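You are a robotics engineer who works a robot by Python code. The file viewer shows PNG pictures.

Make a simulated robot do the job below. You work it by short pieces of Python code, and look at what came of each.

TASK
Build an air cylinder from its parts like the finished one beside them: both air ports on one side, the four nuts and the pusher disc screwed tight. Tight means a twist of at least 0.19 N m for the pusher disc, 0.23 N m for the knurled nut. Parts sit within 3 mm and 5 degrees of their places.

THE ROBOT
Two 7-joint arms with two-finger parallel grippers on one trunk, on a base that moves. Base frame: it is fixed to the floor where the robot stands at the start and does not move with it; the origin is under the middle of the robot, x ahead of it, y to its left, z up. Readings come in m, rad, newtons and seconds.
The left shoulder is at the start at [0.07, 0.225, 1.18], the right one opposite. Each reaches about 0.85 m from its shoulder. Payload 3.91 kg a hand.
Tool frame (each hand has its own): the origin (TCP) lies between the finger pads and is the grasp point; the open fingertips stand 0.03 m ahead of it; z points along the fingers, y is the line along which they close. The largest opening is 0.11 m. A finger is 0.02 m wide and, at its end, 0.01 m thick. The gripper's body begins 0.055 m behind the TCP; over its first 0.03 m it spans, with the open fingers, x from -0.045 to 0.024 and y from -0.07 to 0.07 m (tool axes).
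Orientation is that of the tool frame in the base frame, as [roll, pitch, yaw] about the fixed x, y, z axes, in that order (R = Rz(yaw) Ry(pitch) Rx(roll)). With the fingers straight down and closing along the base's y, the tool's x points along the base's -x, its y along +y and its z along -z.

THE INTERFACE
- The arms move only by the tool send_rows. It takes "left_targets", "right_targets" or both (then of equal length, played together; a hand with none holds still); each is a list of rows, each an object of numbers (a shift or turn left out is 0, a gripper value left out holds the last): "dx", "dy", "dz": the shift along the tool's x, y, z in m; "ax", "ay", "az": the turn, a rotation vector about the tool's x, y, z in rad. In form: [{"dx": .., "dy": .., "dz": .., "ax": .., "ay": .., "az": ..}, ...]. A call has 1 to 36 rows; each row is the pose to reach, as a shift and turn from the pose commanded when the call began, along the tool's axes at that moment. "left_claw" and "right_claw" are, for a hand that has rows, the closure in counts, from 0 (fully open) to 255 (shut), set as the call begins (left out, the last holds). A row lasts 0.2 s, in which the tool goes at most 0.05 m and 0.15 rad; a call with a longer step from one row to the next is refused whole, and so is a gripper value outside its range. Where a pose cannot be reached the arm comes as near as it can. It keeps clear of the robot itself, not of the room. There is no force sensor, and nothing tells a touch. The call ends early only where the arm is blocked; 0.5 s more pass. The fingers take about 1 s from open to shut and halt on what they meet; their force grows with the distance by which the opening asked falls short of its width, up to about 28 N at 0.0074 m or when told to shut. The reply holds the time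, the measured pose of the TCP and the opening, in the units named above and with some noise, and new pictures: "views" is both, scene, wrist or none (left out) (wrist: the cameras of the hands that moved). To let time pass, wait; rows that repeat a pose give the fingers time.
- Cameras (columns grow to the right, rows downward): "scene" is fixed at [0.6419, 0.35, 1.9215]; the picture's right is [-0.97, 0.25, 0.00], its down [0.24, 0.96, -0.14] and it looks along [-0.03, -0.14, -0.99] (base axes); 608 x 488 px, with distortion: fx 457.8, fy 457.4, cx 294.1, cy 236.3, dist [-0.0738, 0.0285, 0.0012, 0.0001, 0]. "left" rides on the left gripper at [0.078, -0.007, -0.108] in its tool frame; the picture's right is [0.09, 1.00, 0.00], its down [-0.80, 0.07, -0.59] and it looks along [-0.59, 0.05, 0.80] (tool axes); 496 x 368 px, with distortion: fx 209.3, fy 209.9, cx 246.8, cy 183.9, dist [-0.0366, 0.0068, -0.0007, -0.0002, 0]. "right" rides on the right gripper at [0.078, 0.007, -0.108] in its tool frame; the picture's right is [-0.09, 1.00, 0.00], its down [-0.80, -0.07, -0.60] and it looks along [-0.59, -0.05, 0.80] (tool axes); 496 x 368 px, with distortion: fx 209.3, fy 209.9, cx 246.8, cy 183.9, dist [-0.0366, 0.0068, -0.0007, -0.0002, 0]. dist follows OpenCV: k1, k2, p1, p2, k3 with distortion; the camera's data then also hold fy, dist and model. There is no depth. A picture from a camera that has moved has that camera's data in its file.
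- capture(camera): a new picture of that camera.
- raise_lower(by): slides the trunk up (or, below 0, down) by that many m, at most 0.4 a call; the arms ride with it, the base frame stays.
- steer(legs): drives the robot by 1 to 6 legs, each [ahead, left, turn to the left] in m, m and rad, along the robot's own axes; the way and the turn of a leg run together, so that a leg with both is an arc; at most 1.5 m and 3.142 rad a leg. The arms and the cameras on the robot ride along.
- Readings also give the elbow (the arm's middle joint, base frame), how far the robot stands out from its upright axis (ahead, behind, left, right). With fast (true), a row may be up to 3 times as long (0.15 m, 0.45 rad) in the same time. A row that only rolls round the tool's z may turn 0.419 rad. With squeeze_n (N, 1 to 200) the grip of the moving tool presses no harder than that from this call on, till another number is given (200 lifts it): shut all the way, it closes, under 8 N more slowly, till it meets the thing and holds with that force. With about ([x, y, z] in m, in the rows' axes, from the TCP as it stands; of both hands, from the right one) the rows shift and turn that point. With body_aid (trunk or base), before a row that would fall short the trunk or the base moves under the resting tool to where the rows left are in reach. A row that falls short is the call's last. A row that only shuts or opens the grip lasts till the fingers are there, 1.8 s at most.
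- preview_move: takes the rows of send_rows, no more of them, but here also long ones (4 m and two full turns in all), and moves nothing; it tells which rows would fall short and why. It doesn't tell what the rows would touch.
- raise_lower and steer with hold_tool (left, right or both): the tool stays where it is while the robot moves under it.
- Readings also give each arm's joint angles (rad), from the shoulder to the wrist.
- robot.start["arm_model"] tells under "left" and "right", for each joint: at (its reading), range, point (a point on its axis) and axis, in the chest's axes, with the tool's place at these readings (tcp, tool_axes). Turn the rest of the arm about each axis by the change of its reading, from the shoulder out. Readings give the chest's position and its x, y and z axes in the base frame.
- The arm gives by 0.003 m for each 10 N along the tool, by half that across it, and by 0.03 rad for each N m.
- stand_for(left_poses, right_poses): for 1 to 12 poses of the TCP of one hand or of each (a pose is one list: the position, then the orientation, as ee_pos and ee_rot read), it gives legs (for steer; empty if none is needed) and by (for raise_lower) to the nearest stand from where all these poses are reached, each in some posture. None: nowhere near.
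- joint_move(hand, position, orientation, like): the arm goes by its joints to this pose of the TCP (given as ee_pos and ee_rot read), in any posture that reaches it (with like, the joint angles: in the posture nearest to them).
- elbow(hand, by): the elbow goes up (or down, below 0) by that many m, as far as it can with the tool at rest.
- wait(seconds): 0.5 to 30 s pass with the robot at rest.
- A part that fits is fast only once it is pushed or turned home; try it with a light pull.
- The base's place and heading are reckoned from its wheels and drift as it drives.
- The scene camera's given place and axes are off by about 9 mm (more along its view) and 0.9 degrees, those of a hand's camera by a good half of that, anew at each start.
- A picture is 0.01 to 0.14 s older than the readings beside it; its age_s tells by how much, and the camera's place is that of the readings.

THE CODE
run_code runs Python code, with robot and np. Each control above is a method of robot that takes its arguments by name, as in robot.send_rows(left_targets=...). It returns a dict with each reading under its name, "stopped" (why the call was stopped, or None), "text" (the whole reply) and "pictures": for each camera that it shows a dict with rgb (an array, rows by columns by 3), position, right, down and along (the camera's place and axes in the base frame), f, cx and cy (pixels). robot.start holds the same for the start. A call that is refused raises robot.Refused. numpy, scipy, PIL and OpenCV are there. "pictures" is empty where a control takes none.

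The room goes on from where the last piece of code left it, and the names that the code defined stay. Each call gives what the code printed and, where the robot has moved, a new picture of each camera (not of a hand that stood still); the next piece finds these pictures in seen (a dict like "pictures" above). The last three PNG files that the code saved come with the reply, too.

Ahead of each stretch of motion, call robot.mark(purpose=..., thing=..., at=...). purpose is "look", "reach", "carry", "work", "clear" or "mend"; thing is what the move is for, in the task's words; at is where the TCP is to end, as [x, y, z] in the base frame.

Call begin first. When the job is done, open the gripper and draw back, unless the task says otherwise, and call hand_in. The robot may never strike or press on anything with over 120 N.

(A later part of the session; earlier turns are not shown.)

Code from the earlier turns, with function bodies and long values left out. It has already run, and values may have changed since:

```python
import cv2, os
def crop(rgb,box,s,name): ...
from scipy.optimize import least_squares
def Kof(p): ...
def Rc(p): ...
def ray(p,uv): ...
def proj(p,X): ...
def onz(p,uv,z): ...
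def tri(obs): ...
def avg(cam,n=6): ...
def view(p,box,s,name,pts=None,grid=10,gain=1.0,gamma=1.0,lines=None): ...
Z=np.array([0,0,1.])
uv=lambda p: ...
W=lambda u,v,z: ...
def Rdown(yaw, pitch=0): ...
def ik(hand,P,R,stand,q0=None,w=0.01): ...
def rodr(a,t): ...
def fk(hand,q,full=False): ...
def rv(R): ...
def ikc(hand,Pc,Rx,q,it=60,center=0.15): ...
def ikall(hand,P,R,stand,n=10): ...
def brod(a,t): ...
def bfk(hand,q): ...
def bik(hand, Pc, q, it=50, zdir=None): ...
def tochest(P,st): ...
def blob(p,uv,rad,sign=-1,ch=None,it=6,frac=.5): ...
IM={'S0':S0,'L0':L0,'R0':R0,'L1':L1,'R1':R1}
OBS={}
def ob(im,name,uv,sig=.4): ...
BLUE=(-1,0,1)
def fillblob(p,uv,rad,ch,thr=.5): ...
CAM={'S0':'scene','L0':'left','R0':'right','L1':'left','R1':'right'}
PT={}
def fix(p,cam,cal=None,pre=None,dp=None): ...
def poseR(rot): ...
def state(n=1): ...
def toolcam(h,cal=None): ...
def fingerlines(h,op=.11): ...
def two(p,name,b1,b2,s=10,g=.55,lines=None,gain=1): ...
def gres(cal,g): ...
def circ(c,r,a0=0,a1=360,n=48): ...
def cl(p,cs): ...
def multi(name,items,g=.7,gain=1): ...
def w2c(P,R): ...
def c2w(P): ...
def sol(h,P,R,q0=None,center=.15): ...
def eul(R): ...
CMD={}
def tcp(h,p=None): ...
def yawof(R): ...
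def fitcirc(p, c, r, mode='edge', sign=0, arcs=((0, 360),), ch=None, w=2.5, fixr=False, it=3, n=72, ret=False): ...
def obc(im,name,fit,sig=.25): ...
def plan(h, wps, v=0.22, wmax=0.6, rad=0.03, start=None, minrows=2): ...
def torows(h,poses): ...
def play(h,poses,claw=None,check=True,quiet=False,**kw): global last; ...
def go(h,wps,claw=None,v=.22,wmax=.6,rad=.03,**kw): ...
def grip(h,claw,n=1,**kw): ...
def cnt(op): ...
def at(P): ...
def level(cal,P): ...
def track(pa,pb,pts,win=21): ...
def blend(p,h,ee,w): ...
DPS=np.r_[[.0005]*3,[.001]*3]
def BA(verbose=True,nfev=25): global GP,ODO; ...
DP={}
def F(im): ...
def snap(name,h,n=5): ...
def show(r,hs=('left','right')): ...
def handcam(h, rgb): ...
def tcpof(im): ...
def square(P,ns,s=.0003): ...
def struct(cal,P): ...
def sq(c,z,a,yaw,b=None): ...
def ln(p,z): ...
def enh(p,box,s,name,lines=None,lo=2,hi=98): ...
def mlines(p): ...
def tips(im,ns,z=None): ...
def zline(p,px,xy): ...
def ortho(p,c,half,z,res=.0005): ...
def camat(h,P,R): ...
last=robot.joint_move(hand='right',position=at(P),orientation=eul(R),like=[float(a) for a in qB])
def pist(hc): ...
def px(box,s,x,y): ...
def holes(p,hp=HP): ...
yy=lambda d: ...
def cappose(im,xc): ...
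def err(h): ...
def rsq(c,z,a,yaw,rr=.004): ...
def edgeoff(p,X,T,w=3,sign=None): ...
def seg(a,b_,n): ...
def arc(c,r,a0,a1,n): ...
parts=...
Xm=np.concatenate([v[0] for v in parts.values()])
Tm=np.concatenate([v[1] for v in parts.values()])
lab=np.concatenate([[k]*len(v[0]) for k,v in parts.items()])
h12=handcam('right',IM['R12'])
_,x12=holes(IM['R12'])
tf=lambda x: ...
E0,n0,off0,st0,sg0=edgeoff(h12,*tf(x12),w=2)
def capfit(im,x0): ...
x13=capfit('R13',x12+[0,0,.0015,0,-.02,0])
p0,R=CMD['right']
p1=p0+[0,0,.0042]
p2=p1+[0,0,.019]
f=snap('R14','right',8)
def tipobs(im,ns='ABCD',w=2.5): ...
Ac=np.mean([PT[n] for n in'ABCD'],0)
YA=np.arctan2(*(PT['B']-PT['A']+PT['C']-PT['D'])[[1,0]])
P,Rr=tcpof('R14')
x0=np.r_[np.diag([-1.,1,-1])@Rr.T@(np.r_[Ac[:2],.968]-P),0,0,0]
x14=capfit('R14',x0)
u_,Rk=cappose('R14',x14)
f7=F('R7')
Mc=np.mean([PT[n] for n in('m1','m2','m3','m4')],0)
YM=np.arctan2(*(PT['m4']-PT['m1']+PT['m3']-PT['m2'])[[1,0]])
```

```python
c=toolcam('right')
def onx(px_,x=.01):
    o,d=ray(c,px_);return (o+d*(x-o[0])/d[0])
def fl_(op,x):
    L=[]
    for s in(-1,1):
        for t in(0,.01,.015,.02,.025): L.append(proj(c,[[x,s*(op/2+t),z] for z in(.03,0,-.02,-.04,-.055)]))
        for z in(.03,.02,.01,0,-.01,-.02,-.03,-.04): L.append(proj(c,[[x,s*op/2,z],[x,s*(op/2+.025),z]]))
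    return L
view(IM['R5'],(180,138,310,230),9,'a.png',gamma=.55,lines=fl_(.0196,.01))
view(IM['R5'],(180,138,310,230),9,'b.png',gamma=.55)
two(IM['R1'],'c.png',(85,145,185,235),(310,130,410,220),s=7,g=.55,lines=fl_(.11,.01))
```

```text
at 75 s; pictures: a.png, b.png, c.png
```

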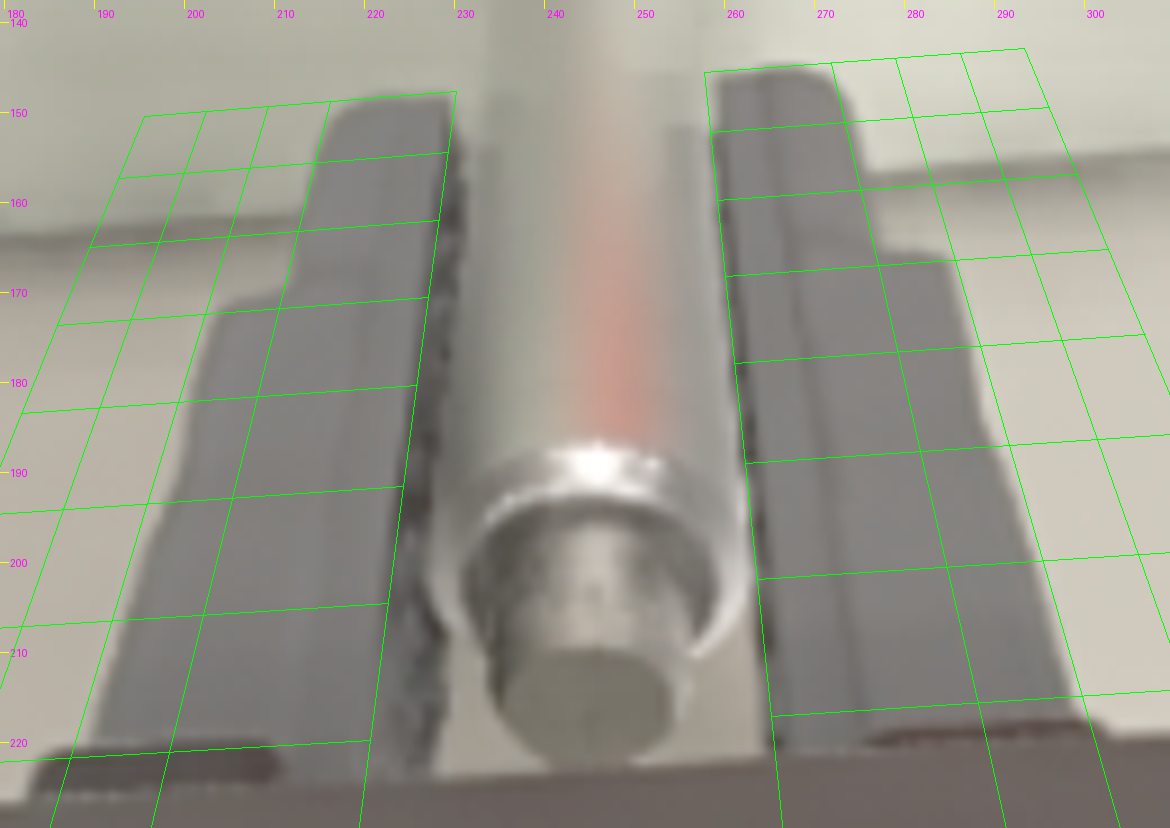

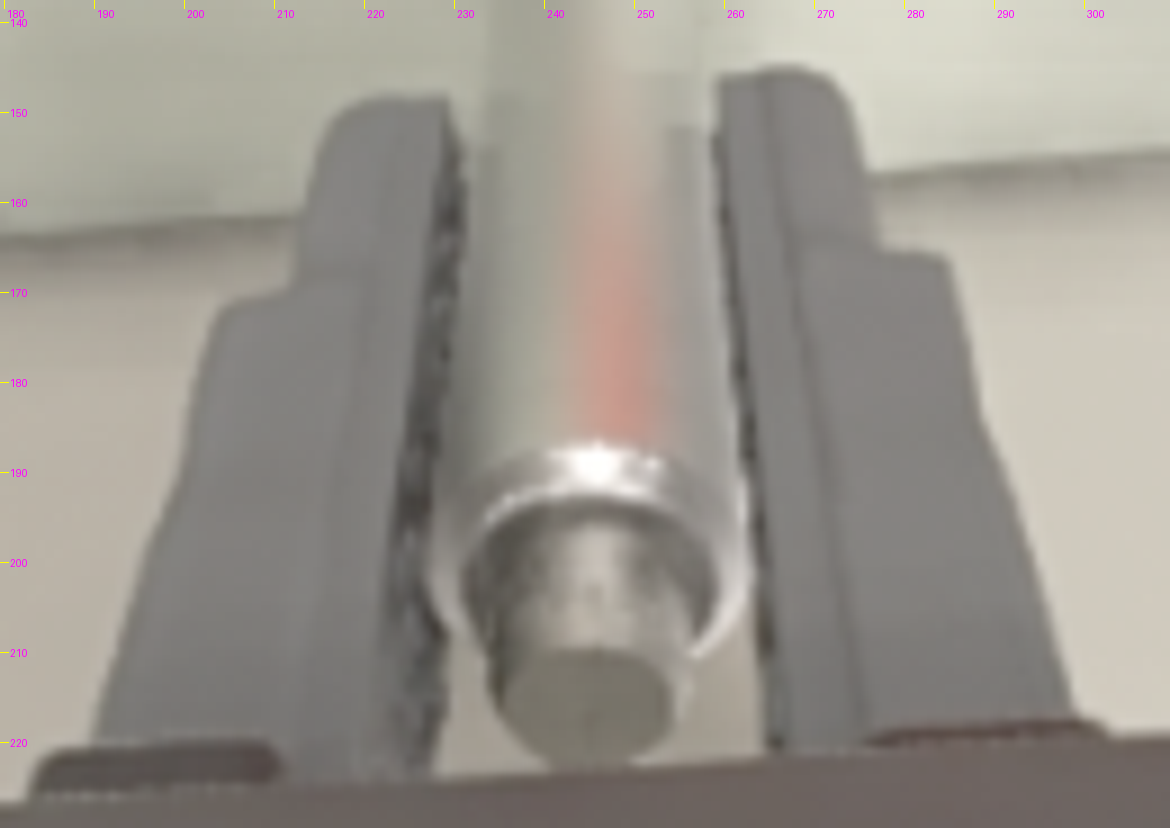

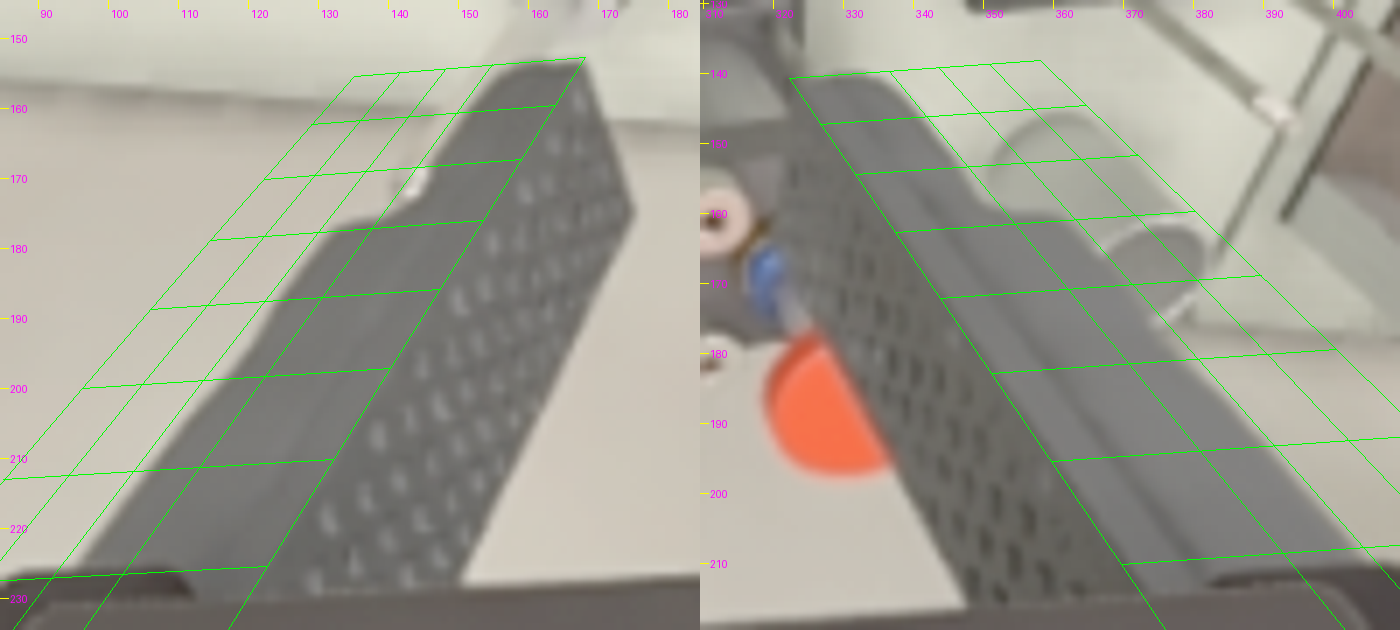

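```python
for n in('n1','n2','n3','n4','A','B','C','D'):print(n,PT[n])
def q7at(P,yawdeg): return sol('right',np.array(P),yy(yawdeg))[0][6]
def spin(h,pts,y0,y1,start=None,v=.2,wmax=.68,rad=.03,lead=0.,tail=0.):
    # straight-down hand along a rounded polyline while the yaw goes from y0 to y1 (degrees, any amount)
    P0=CMD[h][0] if start is None else start;Ps=[P0]+[np.array(p,float) for p in pts]
    L=np.r_[0,np.cumsum([np.linalg.norm(Ps[i+1]-Ps[i]) for i in range(len(pts))])]
    dense=plan(h,[(p,np.eye(3)) for p in pts],v=.005,rad=rad,start=(P0,np.eye(3)));D=np.array([P0]+[d[0] for d in dense]);S=np.r_[0,np.cumsum(np.linalg.norm(np.diff(D,axis=0),axis=1))]
    fy=np.clip((S-lead)/max(1e-6,S[-1]-lead-tail),0,1);dt=np.maximum(np.diff(S)/v,np.diff(fy)*abs(np.radians(y1-y0))/wmax);T=np.r_[0,np.cumsum(dt)]
    n=int(np.ceil(T[-1]/.2+2));k=np.arange(n)+.5;vel=np.minimum(1,np.minimum(k/2,(n-k)/2));s=np.cumsum(vel)/vel.sum()*T[-1]
    return [(np.array([np.interp(t,T,D[:,j]) for j in range(3)]),yy(y0+(y1-y0)*np.interp(t,T,fy))) for t in s]
ZG=.0203   # TCP above the nut's top
n='n4';g=np.r_[PT[n][:2],PT[n][2]+ZG];print(q7at(g,270),q7at([*PT['A'][:2],1.02],365))
p0,R=CMD['right'];YAW=270
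robot.mark(purpose='reach',thing='knurled nut',at=at(g))
ps=spin('right',[np.r_[p0[:2],1.105],W(.53,.2,1.09),np.r_[g[:2],.92],g],210.6,YAW,lead=.05,tail=.04,rad=.03)
play('right',ps,claw=cnt(.042))
f=snap('N1','right',8)
def nutfit(p,z=-ZG,uv0=None,r=.0125):
    hc=handcam('right',p);c0=np.array([0,0,z]) if uv0 is None else onz(hc,uv0,z)
    u0=blob(hc,proj(hc,c0)[0],9);a=fitcirc(hc,onz(hc,u0,z),.004,'edge',1,w=2);b_=fitcirc(hc,a[0],r,'edge',-1,w=2.5);return a,b_
a,b_=nutfit(f);print(a,b_);hc=handcam('right',f)
view(hc,(200,120,295,200),10,'a.png',lines=cl(hc,[(*a[0],a[1]),(*b_[0],b_[1])]),gamma=1)
```

```text
n1 [0.5512 0.1113 0.8242]
n2 [0.5572 0.1601 0.8241]
n3 [0.5061 0.1449 0.8241]
n4 [0.4431 0.1858 0.8241]
A [0.4645 0.4741 0.9766]
B [0.516  0.5043 0.9765]
C [0.4858 0.5559 0.9768]
D [0.4342 0.5257 0.9766]
-1.6790945663888945 -2.7612919168024397
t 79.8 stopped None chest [0.0912, 0.2197, 1.3308]
right tcp [0.4425 0.1858 0.8447] yaw -90.1 open 0.0419 q [1.339, 0.85, -2.194, 2.039, -0.887, -0.478, -1.566]
   err mm [-0.53 -0.05  0.38] rot mrad [-2.1 -4.1 -1.8]
(array([ 0.0005, -0.0001, -0.0203]), 0.00451, 0.12, 67) (array([ 0.0006, -0.    , -0.0203]), 0.01237, 0.26, 61)
at 80 s; pictures: scene, right, a.png
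```

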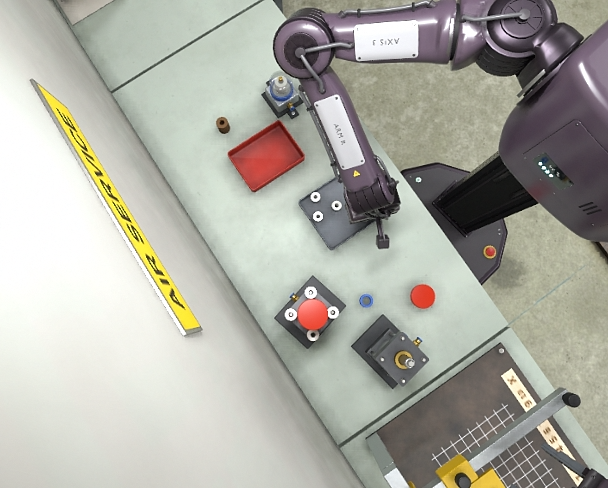

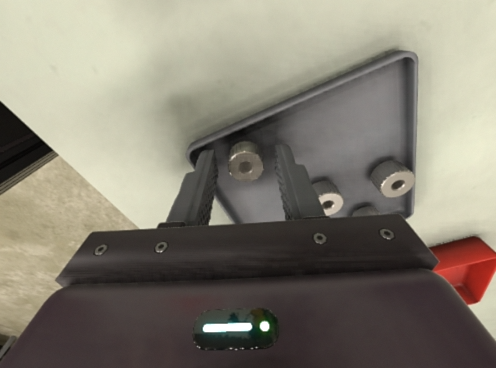

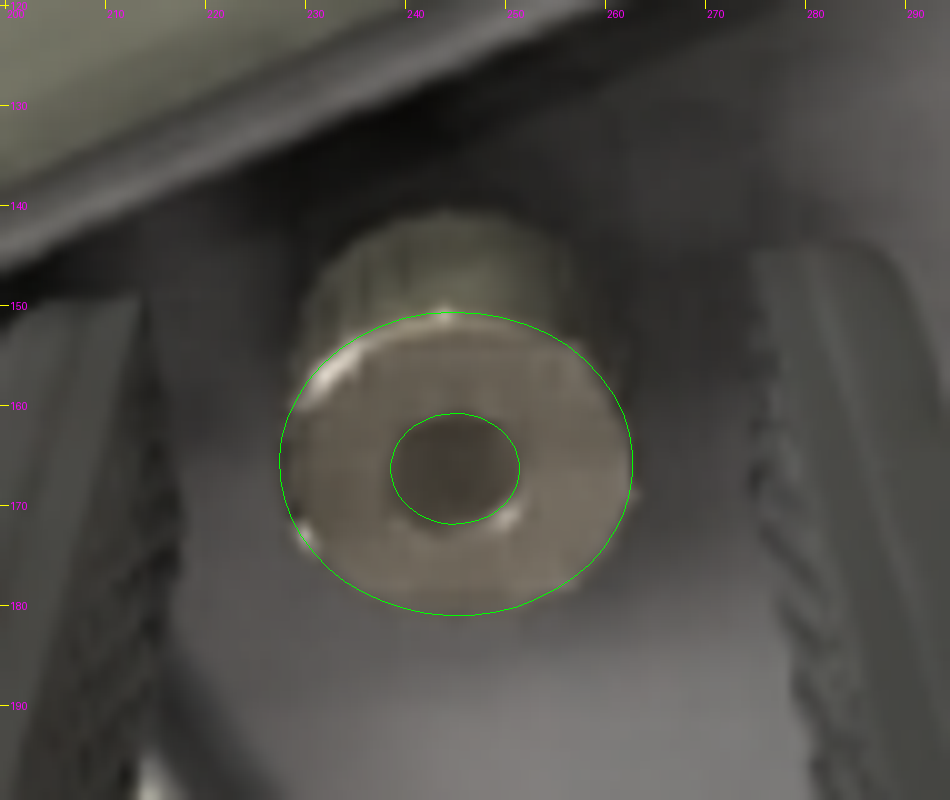

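```python
grip('right',255,quiet=True);print(last['right_opening'])
f=snap('N2','right',5);a,b_=nutfit(f);print(a,b_)
rod='A';Y0=372;off=rodr(Z,np.radians(Y0))@np.r_[a[0][:2],0];tgt=np.r_[PT[rod][:2]-off[:2],1.023];out=(PT[rod]-Ac)/.0424*[1,1,0]
robot.mark(purpose='carry',thing='knurled nut',at=at(tgt))
p0=CMD['right'][0]
ps=spin('right',[np.r_[p0[:2],.90],np.r_[tgt[:2],1.045]+out*.07,np.r_[tgt[:2],1.045],tgt],YAW,Y0,lead=.03,tail=.03,rad=.02);YAW=Y0
play('right',ps)
f=snap('N3','right',8);a,b_=nutfit(f);print(a,b_)
def asm_lines(f): return [proj(f,rsq(Ac,.9677,.04,YA))]+cl(f,[(*PT[n],.003) for n in'ABCD']+[(*Ac[:2],.9795,.018),(*Ac[:2],1.0436,.005)])
view(f,(170,90,370,230),6,'a.png',gamma=.8,lines=asm_lines(f))
```

```text
0.0236
(array([ 0.001 ,  0.0001, -0.0203]), 0.00518, 0.08, 62) (array([ 0.0004,  0.0002, -0.0203]), 0.01231, 0.2, 48)
t 84.7 stopped None chest [0.0916, 0.2208, 1.3263]
right tcp [0.464  0.4736 1.0233] yaw 11.95 open 0.0236 q [1.836, 0.021, -2.019, 1.534, -1.134, 0.278, -2.901]
   err mm [ 0.47 -0.23  0.33] rot mrad [-0.3  2.3 -0.9]
(array([ 0.0011,  0.0002, -0.0203]), 0.00484, 0.05, 55) (array([ 0.0015,  0.0002, -0.0203]), 0.01197, 0.15, 46)
at 85 s; pictures: scene, right, a.png
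```

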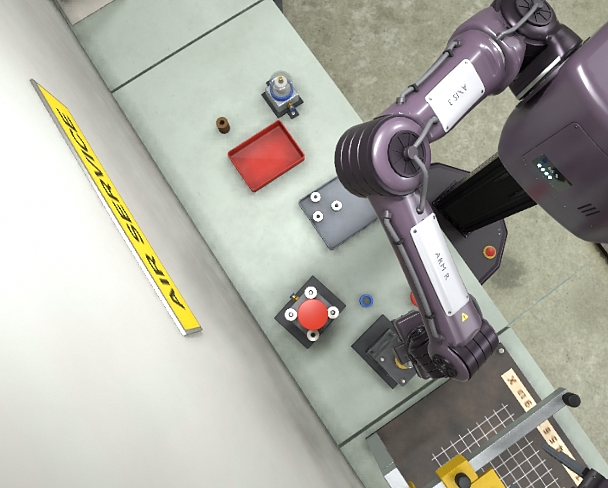

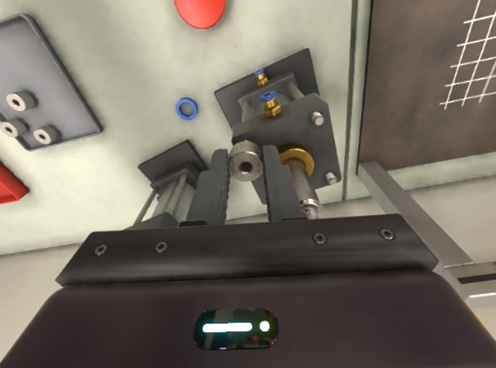

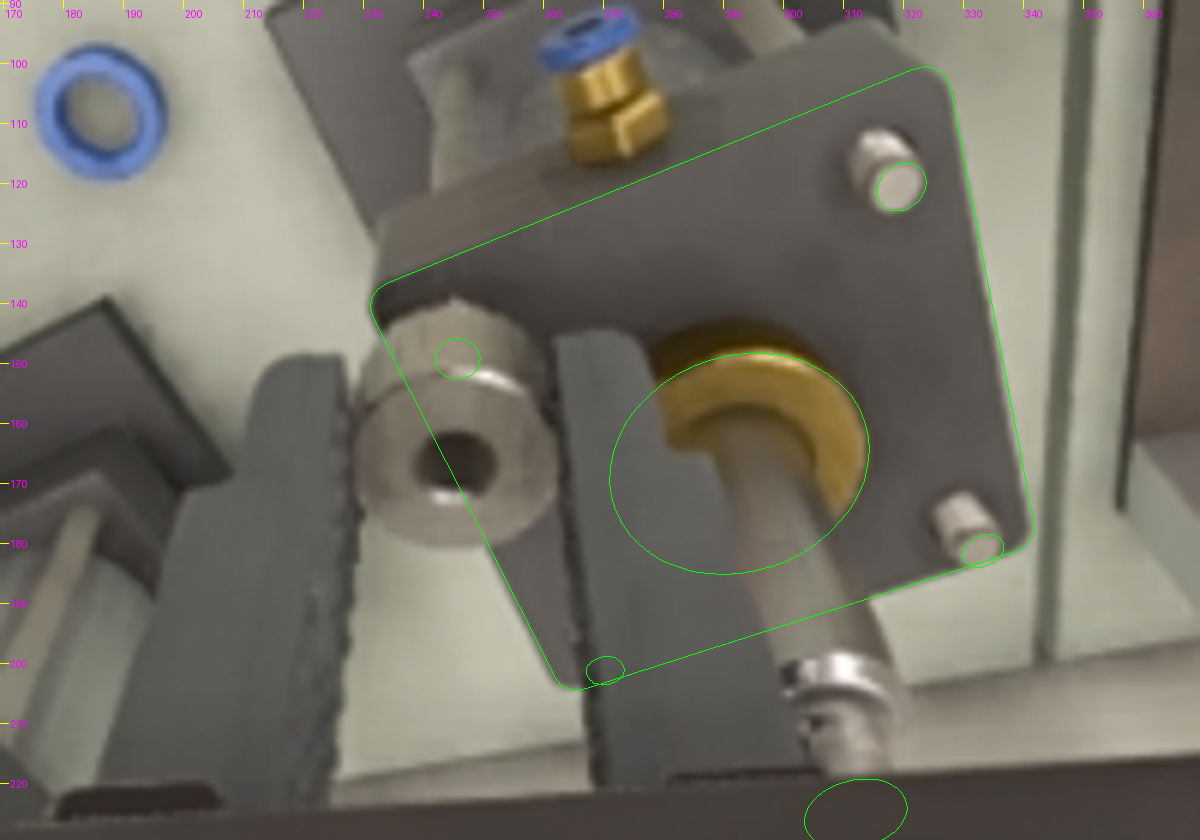

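```python
def loc(im,verbose=True):
    ns=[n for i,n in OBS if i==im];X=np.array([PT[n] for n in ns]);u_=np.array([OBS[im,n][0] for n in ns]);sg=np.array([OBS[im,n][1] for n in ns])
    fn=lambda d:np.r_[((proj(fix(IM[im],CAM[im],dp=d),X)-u_)/sg[:,None]).ravel(),d/DPS]
    s=least_squares(fn,np.zeros(6),x_scale=.001,loss='soft_l1',f_scale=1.5);DP[im]=s.x
    if verbose: print(im,'dp',(s.x*1000).round(1),{n:(e*g).round(1).tolist() for n,e,g in zip(ns,s.fun[:-6].reshape(-1,2),sg)})
    return tcpof(im)
tipobs('N3','DC');ob('N3','ring',fillblob(f,proj(f,PT['ring'])[0],15,BLUE),.35)
for n in('n2','n3'): ob('N3',n,blob(f,proj(f,PT[n])[0],4),.35)
P,Rr=loc('N3');nb=P+Rr@np.array([-.0011,.0002,ZG+.022]);print('nut bottom',nb,(nb-PT['A'])*1000)
p0,R=CMD['right'];d=np.r_[(PT['A']-nb)[:2],0]
if np.linalg.norm(d)<.002:
    robot.mark(purpose='carry',thing='knurled nut',at=at(p0+d+[0,0,-.0085]))
    go('right',[(p0+d+[0,0,-.002],R),(p0+d+[0,0,-.0085],R)],v=.015,rad=.001)
    f=snap('N4','right',8);print(nutfit(f));tipobs('N4','DC');ob('N4','ring',fillblob(f,proj(f,PT['ring'])[0],15,BLUE),.35);print(loc('N4')[0])
    view(F('N4'),(170,90,370,230),6,'a.png',gamma=.8,lines=asm_lines(F('N4')))
    fl=snap('L16','left',4);view(fl,(200,100,280,190),9,'b.png',gamma=.8)
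```

```text
D (0.09, 72) [-0.8  0.1]; C (0.11, 57) [-0.7  0.1]; 
N3 dp [-0.2  0.4  0.4 -0.4 -0.2  0.4] {'D': [0.1, 0.0], 'C': [0.1, -0.1], 'ring': [0.2, 0.0], 'n2': [-0.2, 0.1], 'n3': [-0.1, 0.2]}
nut bottom [0.4647 0.4743 0.9814] [0.2127 0.2426 4.7907]
t 85.9 stopped None chest [0.0911, 0.2204, 1.3264]
right tcp [0.4639 0.4741 1.0162] yaw 11.89 open 0.0236 q [1.82, 0.014, -2.032, 1.524, -1.124, 0.269, -2.901]
   err mm [0.63 0.58 1.68] rot mrad [-2.6  1.4 -1.8]
((array([ 0.0011,  0.0002, -0.0203]), 0.00489, 0.04, 56), (array([ 0.0014,  0.0002, -0.0203]), 0.01195, 0.11, 46))
D (0.07, 72) [0.5 1. ]; C (0.1, 49) [0.3 1.1]; 
N4 dp [-0.4 -0.3 -0.6 -0.2  0.4  0.2] {'D': [-0.1, 0.0], 'C': [0.1, -0.2], 'ring': [0.1, -0.0]}
[0.4635 0.4739 1.0156]
at 86 s; pictures: scene, right, a.png, b.png
```

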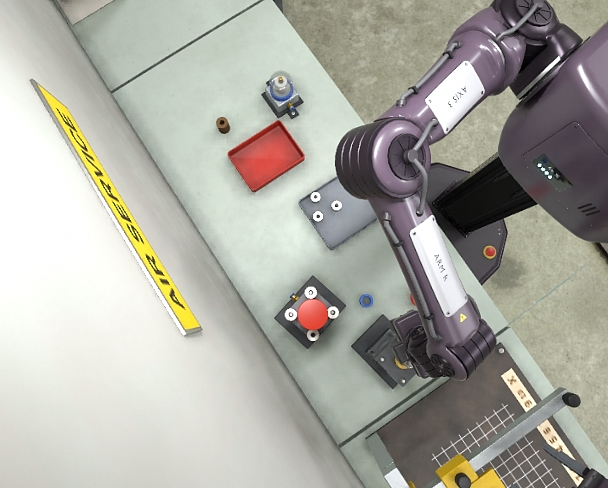

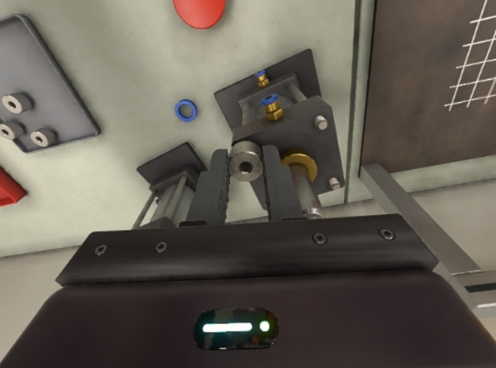

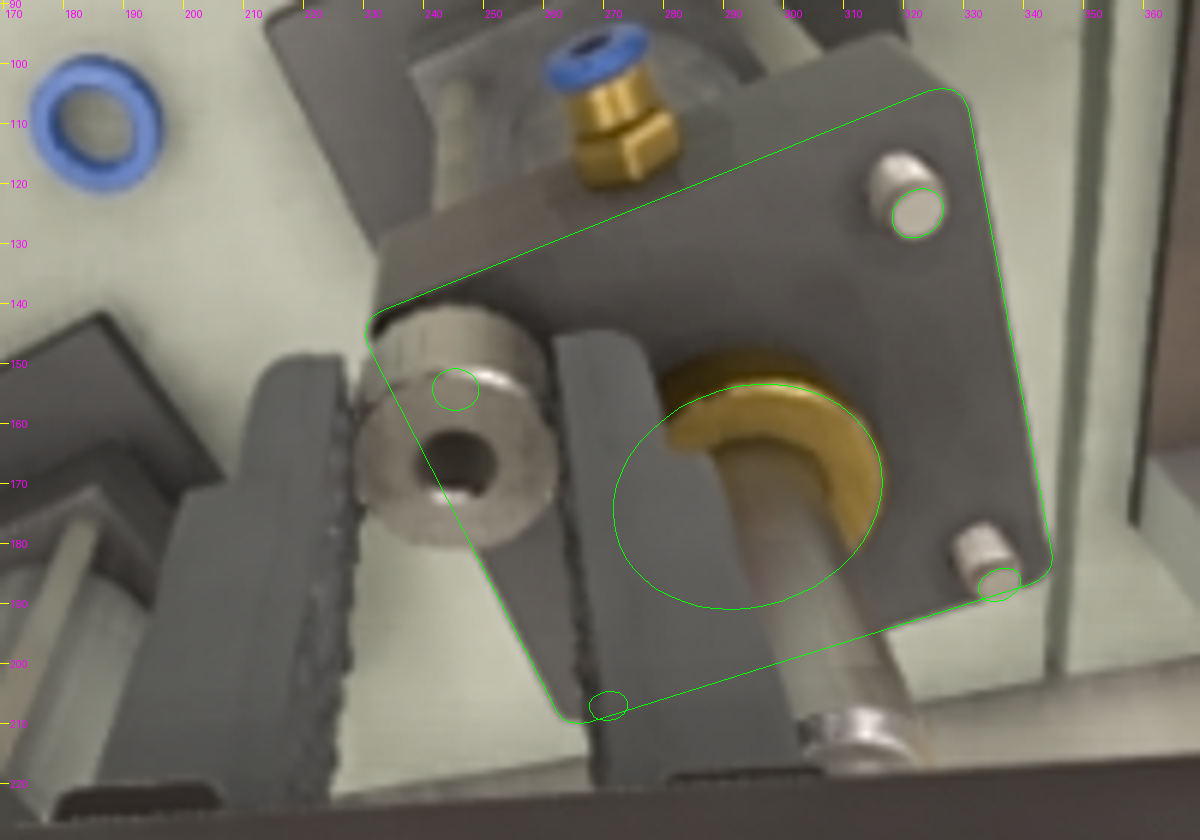

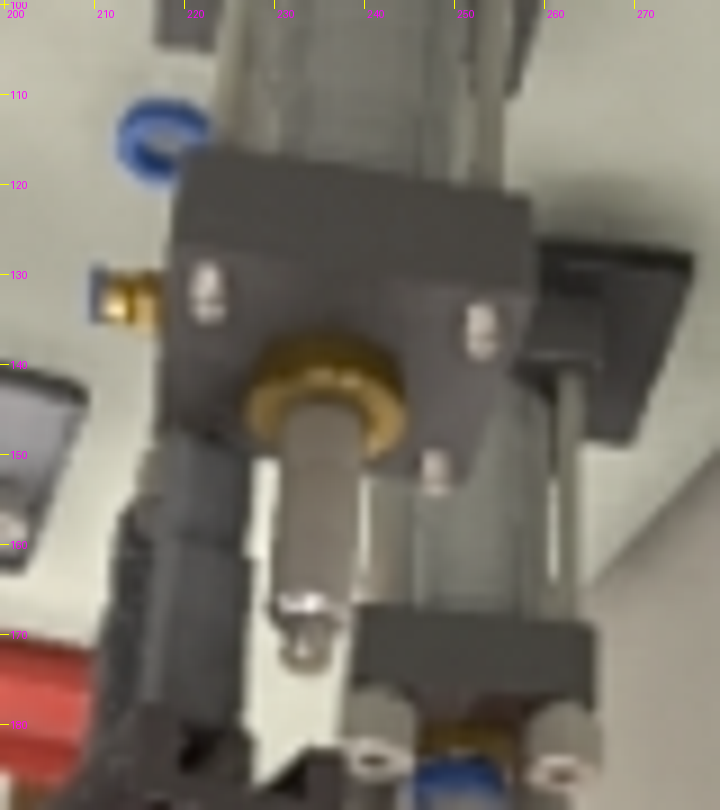

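```python
def ramp(n):
    k=np.arange(n)+.5;vel=np.minimum(1,np.minimum(k/1.5,(n-k)/1.5));return np.cumsum(vel)/vel.sum()
def turn(h,deg,dz=0,ecc=(0,0),step=.38,claw=None,**kw):
    # clockwise from above by deg about a point ecc (hand frame), sinking by dz
    global last
    P0,R0_=CMD[h];a=np.radians(deg);n=max(2,int(np.ceil(abs(a)/step+1.5)));e=np.array([-ecc[0],ecc[1],0.]);s=ramp(n)
    Re=R0_@rodr(Z,a);end=(P0+R0_@e-Re@e+R0_@[0,0,dz],Re)
    rows=[{'az':float(a*t),'dz':float(dz*t)} for t in s];args={h+'_targets':rows};args.update(kw)
    if np.any(e): args['about']=[float(x) for x in e]
    if claw is not None: args[h+'_claw']=int(claw)
    last=robot.send_rows(**args);CMD[h]=end
    if last['stopped']: print('STOPPED',last['text'])
robot.mark(purpose='work',thing='knurled nut',at=at(CMD['right'][0]+[0,0,-.003]))
try:
    turn('right',325,.003,(.0011,.0002));YAW-=325
    show(last,['right']);f=snap('N5','right',8);print(nutfit(f))
    view(f,(150,70,350,230),6,'a.png',gamma=.8,lines=asm_lines(f))
except robot.Refused as e: print('refused',e)
```

```text
t 89.6 stopped None chest [0.0895, 0.2212, 1.3288]
right tcp [0.4639 0.4736 1.0152] yaw 46.77 open 0.0236 q [1.682, 0.061, -1.873, 1.48, -1.285, 0.136, 2.683]
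   err mm [0.16 0.54 3.68] rot mrad [ 1.  2. -4.]
((array([ 0.0012,  0.0001, -0.0203]), 0.00494, 0.05, 69), (array([ 0.0015,  0.0001, -0.0203]), 0.01193, 0.11, 62))
at 90 s; pictures: scene, right, a.png
```

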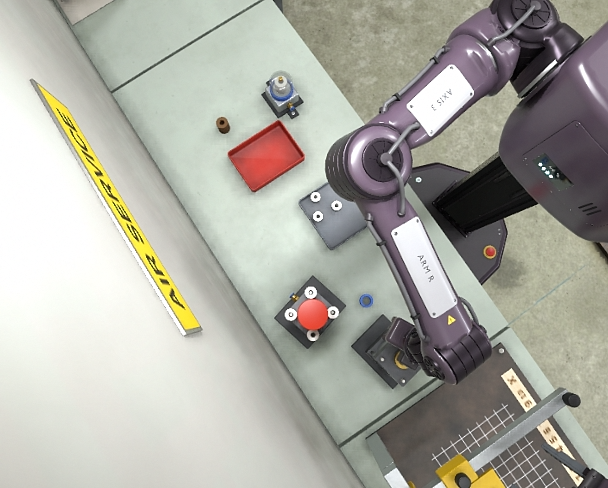

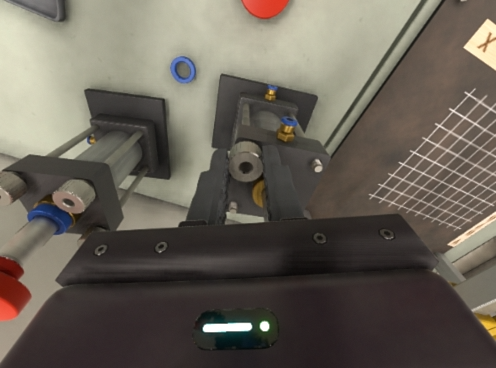

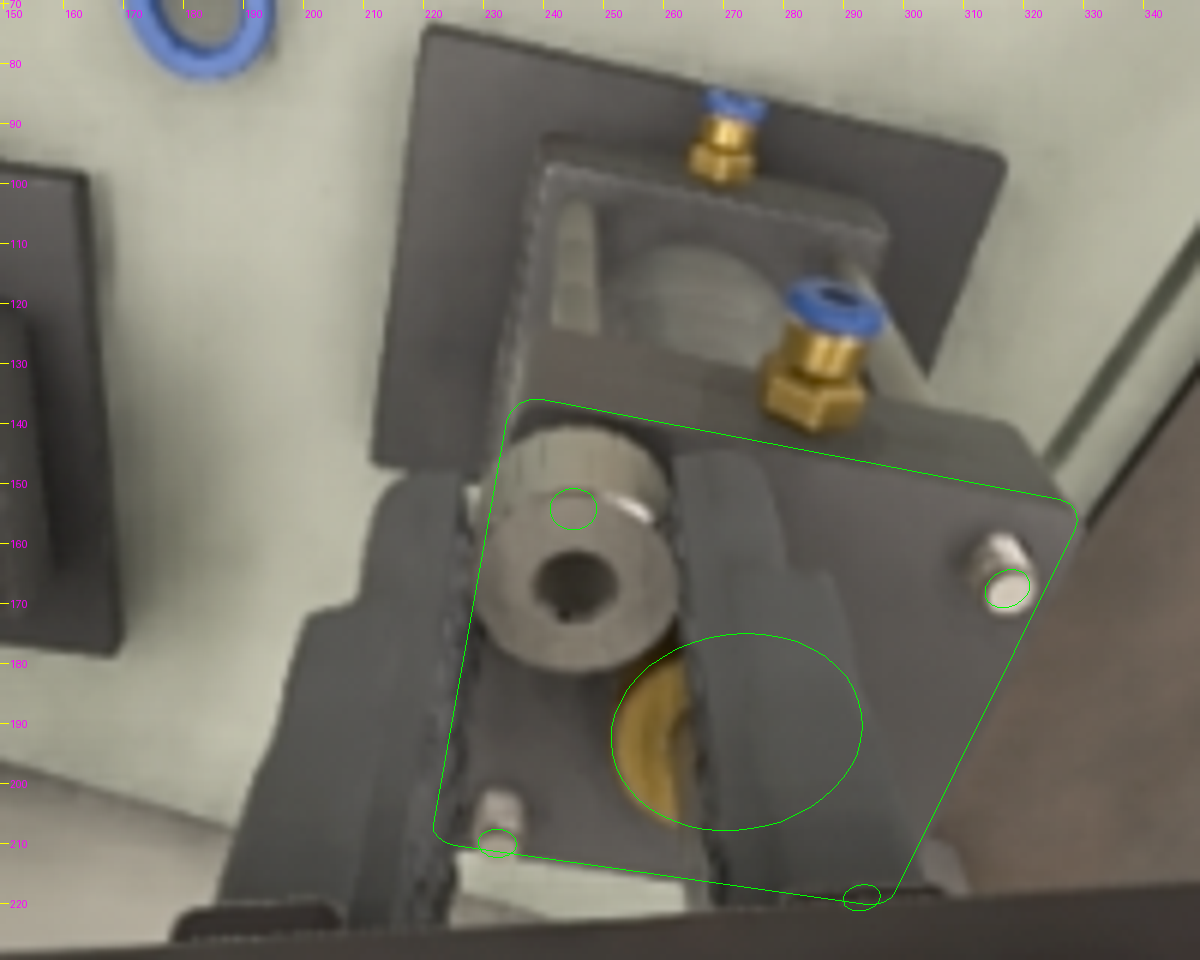

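```python
tipobs('N5','DB');ob('N5','ring',fillblob(f,proj(f,PT['ring'])[0],17,BLUE),.35)
ob('N5','m2',blob(f,proj(f,PT['m2'])[0],8),.4);ob('N5','c1',px((150,70),6,424,30),.7);ob('N5','c3',px((150,70),6,369,467),.7)
print(loc('N5')[0],tcpof('N4')[0])
multi('a.png',[(IM['N4'],(222,132,268,188),13),(IM['N5'],(222,132,268,188),13)],g=1,gain=1.5)
```

```text
D (0.04, 72) [0.6 1. ]; B (0.06, 44) [0.1 1.2]; 
N5 dp [-0.1 -0.5 -0.5 -0.6 -0.   0.3] {'D': [-0.2, -0.1], 'B': [0.2, -0.5], 'ring': [0.1, 0.1], 'm2': [-0.2, 0.5], 'c1': [-0.2, 0.0], 'c3': [0.4, -0.6]}
[0.4637 0.4731 1.0147] [0.4635 0.4739 1.0156]
at 90 s; pictures: a.png
```

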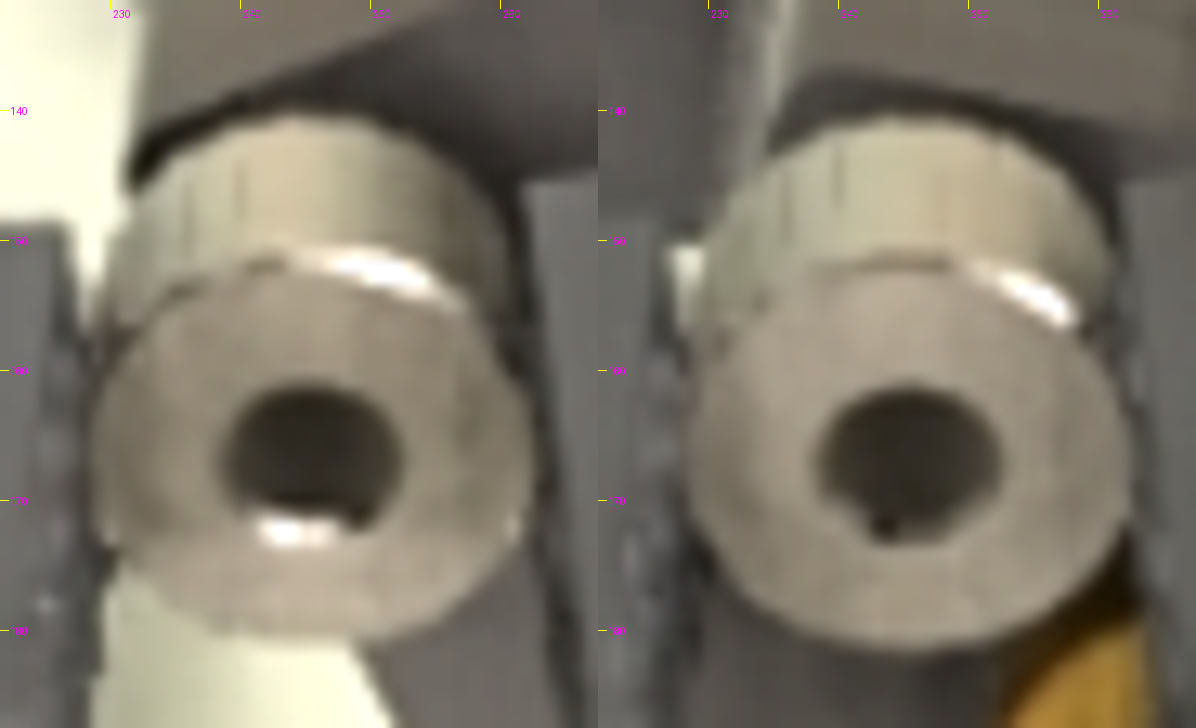

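```python
def back(h,rod_xy,z_end,deg,out,lift=.003,step=.41):
    # wind the open hand back (counter-clockwise), a little up and away from the piston rod on the way
    global last
    P0,R0_=CMD[h];a=-np.radians(deg);n=int(np.ceil(abs(a)/step+1.5));s=ramp(n);Pe=np.r_[rod_xy,z_end];rows=[]
    for t in s:
        b=np.clip(min(t,1-t)/.12,0,1);P=P0+(Pe-P0)*min(1,t/.15)+b*(out*.0007+Z*lift);d=R0_.T@(P-P0)
        rows.append({'dx':float(d[0]),'dy':float(d[1]),'dz':float(d[2]),'az':float(a*t)})
    last=robot.send_rows(**{h+'_targets':rows});CMD[h]=(Pe,R0_@rodr(Z,a))
    if last['stopped']: print('STOPPED',last['text'])
def knurl(p):
    hc=handcam('right',p);a,b_=nutfit(p);return a
p0,R=CMD['right'];xy=PT['A'][:2]-[.0001,.0002]
play('right',[(np.r_[p0[:2],1.0143],R)],check=False,quiet=True);grip('right',cnt(.029),quiet=True);print(last['right_opening'],last['time_s'])
f=snap('N6','right',5);print(nutfit(f))
try:
    back('right',xy,1.0143,325,out);YAW+=325;show(last,['right'])
    f=snap('N7','right',8);print(nutfit(f));tipobs('N7','DC');ob('N7','ring',fillblob(f,proj(f,PT['ring'])[0],15,BLUE),.35);print(loc('N7')[0])
    multi('a.png',[(IM['N6'],(212,132,278,188),10),(IM['N7'],(212,132,278,188),10)],g=1,gain=1.5)
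except robot.Refused as e: print('refused',e)
```

```text
0.0284 91.8
((array([ 0.0023,  0.0007, -0.0203]), 0.00489, 0.07, 69), (array([ 0.0025,  0.0009, -0.0203]), 0.01193, 0.18, 61))
t 95.5 stopped None chest [0.091, 0.2216, 1.3278]
right tcp [0.4632 0.4743 1.0143] yaw 12.04 open 0.0284 q [2.077, -0.147, -2.353, 1.606, -0.7, 0.468, -2.655]
   err mm [-1.17  0.44  0.01] rot mrad [-2.8 -3.   0.6]
((array([ 0.0016,  0.0005, -0.0203]), 0.00469, 0.23, 72), (array([ 0.0017,  0.0005, -0.0203]), 0.01183, 0.19, 47))
D (0.07, 72) [1.6 0.4]; C (0.16, 52) [1.1 0.6]; 
N7 dp [ 0.  -0.8 -0.5 -0.4  0.   0.1] {'D': [-0.2, 0.0], 'C': [0.1, -0.2], 'ring': [0.1, 0.1]}
[0.4632 0.4735 1.0138]
at 95 s; pictures: scene, right, a.png
```

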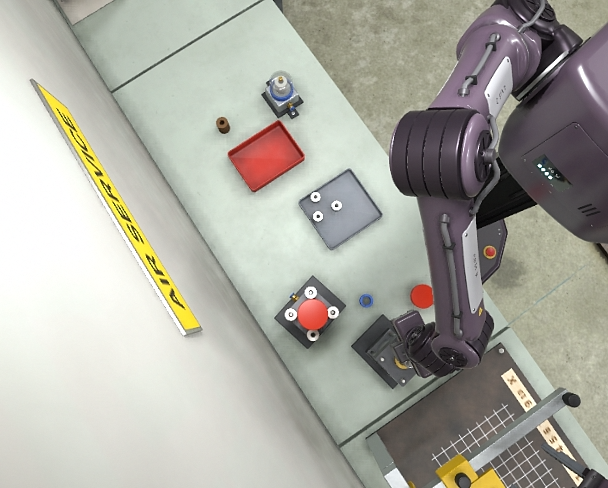

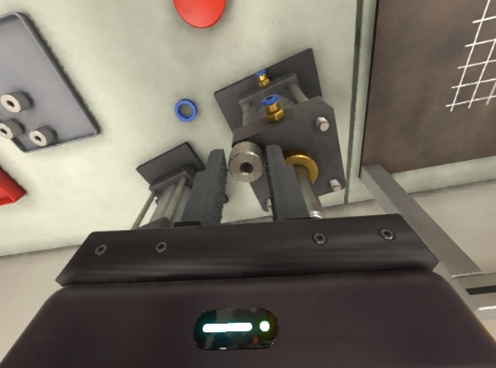

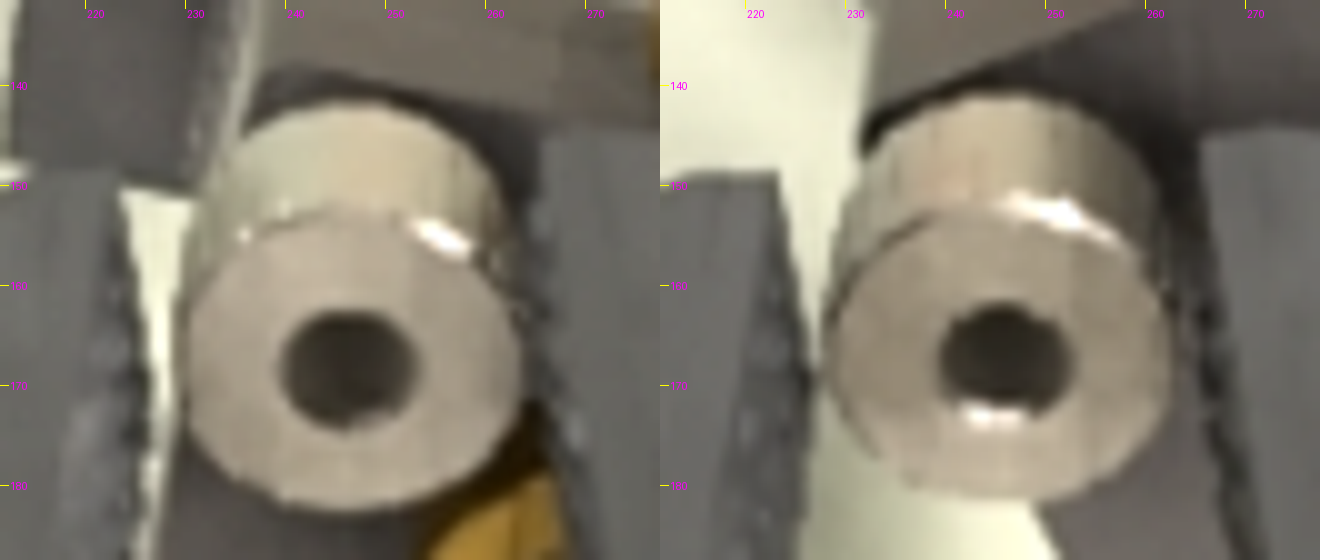

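```python
NUTS={}   # rod -> z of nut top
TRAY=['n1','n2','n3'];RING_ON_BENCH=True
def hit_cyl(o,X,c,r,z0,z1):
    t=np.linspace(0,.985,300)[:,None];p=o+(X-o)*t;return np.any((np.linalg.norm(p[:,:2]-c[:2],axis=1)<r)&(p[:,2]>z0)&(p[:,2]<z1))
def visible(im,X,marg=.004,skip=None,op=None):
    f=F(im);h=CAM[im];P,Rr=tcpof(im);o=f['position'];X=np.array(X);q=proj(f,X)[0]
    if (X-o)@f['along']<.02 or not(14<q[0]<482 and 14<q[1]<205+(8 if h=='right' else -12)): return False
    t=np.linspace(0,.97,200)[:,None];p=o+(X-o)*t;pt=(p-P)@Rr;op=last[h+'_opening'] if op is None else op
    if np.any((abs(pt[:,0])<.01+marg)&(pt[:,2]<.03+marg)&(abs(pt[:,1])<op/2+.015+marg)&((abs(pt[:,1])>op/2-marg)|(op<.033)&(pt[:,2]>.015))): return False
    if hit_cyl(o,X,Ac,.01+marg,.9,1.044+marg) or hit_cyl(o,X,Ac,.018+marg/2,.9,.981): return False
    if X[2]<.96 and hit_cyl(o,X,Ac,.056+marg,.8,.99): return False
    if np.linalg.norm(X[:2]-Mc[:2])>.06 and hit_cyl(o,X,Mc,.057+marg,.8,.995): return False
    if hit_cyl(o,X,Mc,.03+marg,1.03,1.065) or hit_cyl(o,X,Mc,.012+marg,.98,1.04): return False
    for r_,z in NUTS.items():
        if r_!=skip and hit_cyl(o,X,PT[r_],.012+marg,.96,z): return False
    return True
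def autoloc(name,h='right',work=None,n=6,verbose=False):
    f=snap(name,h,n);DP.pop(name,None)
    for k in [k for k in OBS if k[0]==name]: del OBS[k]
    for it in range(2):
        f=F(name);sc=lambda X,r:r*209/np.linalg.norm(X-f['position'])
        for r_ in 'ABCD':
            if r_==work: continue
            if r_ not in NUTS:
                if visible(name,PT[r_]):
                    ft=fitcirc(f,PT[r_],.003,'edge',-1,w=2.5 if it==0 else 1.5,fixr=True)
                    if ft[2]<.25 and ft[3]>35: ob(name,r_,proj(f,ft[0])[0],.3)
            elif 'N'+r_ in PT and visible(name,PT['N'+r_],.005,r_):
                ft=fitcirc(f,PT['N'+r_],.0048,'edge',1,w=2.5 if it==0 else 1.5,fixr=True)
                if ft[2]<.25 and ft[3]>35: ob(name,'N'+r_,proj(f,ft[0])[0],.35)
        if RING_ON_BENCH and visible(name,PT['ring'],.018):
            g_=proj(f,PT['ring'])[0];rad=sc(PT['ring'],.017)*1.45+4
            if g_[1]>rad and rad<g_[0]<496-rad: ob(name,'ring',fillblob(f,g_,rad,BLUE),.4)
        for m in TRAY+['m1','m2','m3','m4']:
            if visible(name,PT[m],.007):
                ft=fitcirc(f,PT[m],.0048,'edge',1,w=2,fixr=True)
                if ft[2]<.25 and ft[3]>35: ob(name,m,proj(f,ft[0])[0],.5)
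        if not any(k[0]==name for k in OBS): print(name,'no features');return tcpof(name)
        P,Rr=loc(name,verbose and it==1)
    return P,Rr
def nutstate(name,rod,zguess):
    f=F(name);u0=blob(f,proj(f,np.r_[PT[rod][:2],zguess])[0],9);ft=fitcirc(f,onz(f,u0,zguess),.0048,'edge',1,w=2);z,e=zline(f,proj(f,ft[0])[0],PT[rod][:2]);return z,e
NI=[10]
def look(rod,zg,verbose=False):
    NI[0]+=1;nm='N%d'%NI[0];P,Rr=autoloc(nm,work=rod,verbose=verbose);z,e=nutstate(nm,rod,zg)
    print(nm,'t',last['time_s'],'yaw',round(yawof(Rr),1),'tcp-rod mm',((P-PT[rod])[:2]*1000).round(1),'tcp z',P[2].round(4),'cmd z',CMD['right'][0][2].round(4),'nut top',z,'miss',e,'open',last['right_opening'],'q',np.round(last['right_joint angles'],2),[k[1] for k in OBS if k[0]==nm]);return P,z,nm
P,z,nm=look('A',.994,True)
def regrip(rod,P,z,gain=.8):
    p0,R=CMD['right'];d=np.r_[(PT[rod]-P)[:2]*gain,z+ZG-P[2]]
    play('right',[(p0+d,R)],claw=255,check=False,quiet=True)
    if last['right_opening']>.0245: grip('right',255,quiet=True)
regrip('A',P,z);P,z,nm=look('A',z)
turn('right',325,.002,step=.41);YAW-=325;P,z,nm=look('A',z-.001,True)
```

```text
N11 dp [ 0.1 -0.8 -0.6 -0.3  0.1  0.1] {'C': [0.1, -0.1], 'D': [-0.2, 0.0], 'ring': [0.0, 0.1], 'n2': [0.1, -0.0]}
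N11 t 95.5 yaw 12.0 tcp-rod mm [-1.2 -0.5] tcp z 1.0137 cmd z 1.0143 nut top 0.994 miss 0.2 open 0.0284 q [ 2.08 -0.15 -2.35  1.61 -0.7   0.47 -2.66] ['C', 'D', 'ring', 'n2']
N12 t 96.1 yaw 12.0 tcp-rod mm [0.2 0. ] tcp z 1.0141 cmd z 1.0149 nut top 0.9941 miss 0.1 open 0.0237 q [ 2.08 -0.15 -2.35  1.6  -0.7   0.47 -2.66] ['C', 'D', 'ring', 'n2']
N13 dp [-0.2 -0.1  0.  -0.2  0.1  0. ] {'D': [0.0, -0.1], 'ring': [-0.0, -0.1], 'm2': [-0.0, 0.1]}
N13 t 99.7 yaw 46.9 tcp-rod mm [ 0.3 -0.1] tcp z 1.0129 cmd z 1.0129 nut top 0.9927 miss 0.1 open 0.0236 q [ 1.7   0.06 -1.9   1.49 -1.25  0.15  2.69] ['D', 'ring', 'm2']
at 100 s; pictures: scene, right
```

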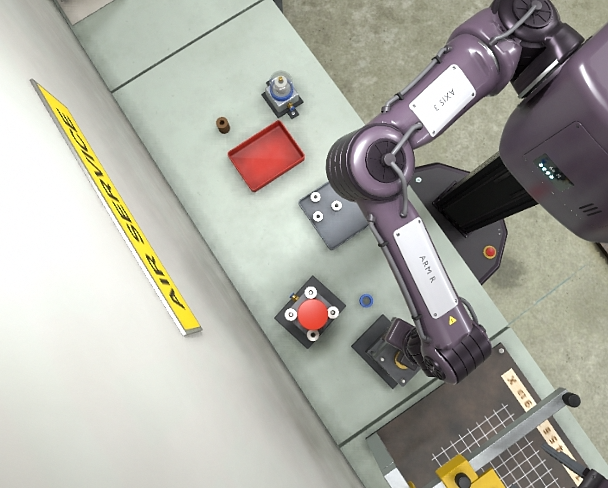

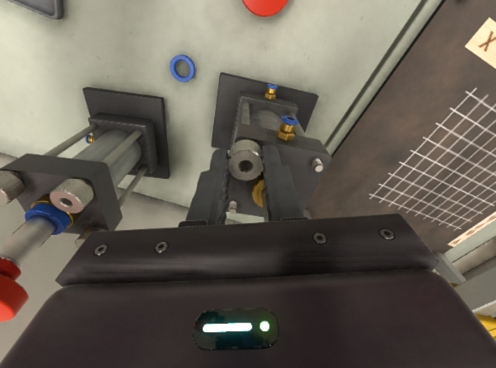

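```python
def look(rod,zg,verbose=False):
    NI[0]+=1;nm='N%d'%NI[0];P,Rr=autoloc(nm,work=rod,verbose=verbose);z,e=nutstate(nm,rod,zg)
    lag=rv(Rr@CMD['right'][1].T)[2]*1000
    print(nm,'t',last['time_s'],'yaw',round(yawof(Rr),1),'lag mrad',round(lag,1),'tcp-rod mm',((P-PT[rod])[:2]*1000).round(1),'tcp z',P[2].round(4),'cmd z',CMD['right'][0][2].round(4),'nut top',z,'miss',e,'open',last['right_opening'],'q',np.round(last['right_joint angles'],2)[[1,4,6]],[k[1] for k in OBS if k[0]==nm]);return P,z,nm
def rewind(rod,z,deg=325):
    global YAW
    grip('right',cnt(.0295),quiet=True);p0=CMD['right'][0]
    back('right',p0[:2],p0[2],deg,(PT[rod]-Ac)/.0424*[1,1,0]);YAW+=deg
    P,z,nm=look(rod,z);regrip(rod,P,z);return z
z=rewind('A',z)
turn('right',325,.002,step=.41);YAW-=325;P,z,nm=look('A',z-.0013)
z=rewind('A',z);P,z,nm=look('A',z)
```

```text
N14 t 104.3 yaw 12.1 lag mrad 1.6 tcp-rod mm [ 0.6 -0.1] tcp z 1.012 cmd z 1.0129 nut top 0.9917 miss 0.2 open 0.0297 q [-0.13 -0.73 -2.68] ['C', 'D', 'ring']
N15 t 108.7 yaw 47.0 lag mrad -0.5 tcp-rod mm [ 0.1 -0.2] tcp z 1.011 cmd z 1.0109 nut top 0.9916 miss 0.1 open 0.0236 q [ 0.06 -1.28  2.68] ['D', 'ring', 'm2']
N16 t 113.2 yaw 12.3 lag mrad 5.0 tcp-rod mm [ 0.1 -0.3] tcp z 1.0116 cmd z 1.0109 nut top 0.9906 miss 0.1 open 0.03 q [-0.14 -0.7  -2.66] ['C', 'D', 'ring', 'n2']
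N17 t 113.9 yaw 12.1 lag mrad 1.3 tcp-rod mm [-0.2 -0.1] tcp z 1.0116 cmd z 1.0102 nut top 0.9916 miss 0.3 open 0.0241 q [-0.14 -0.7  -2.66] ['C', 'D', 'ring', 'n2']
at 114 s; pictures: scene, right
```

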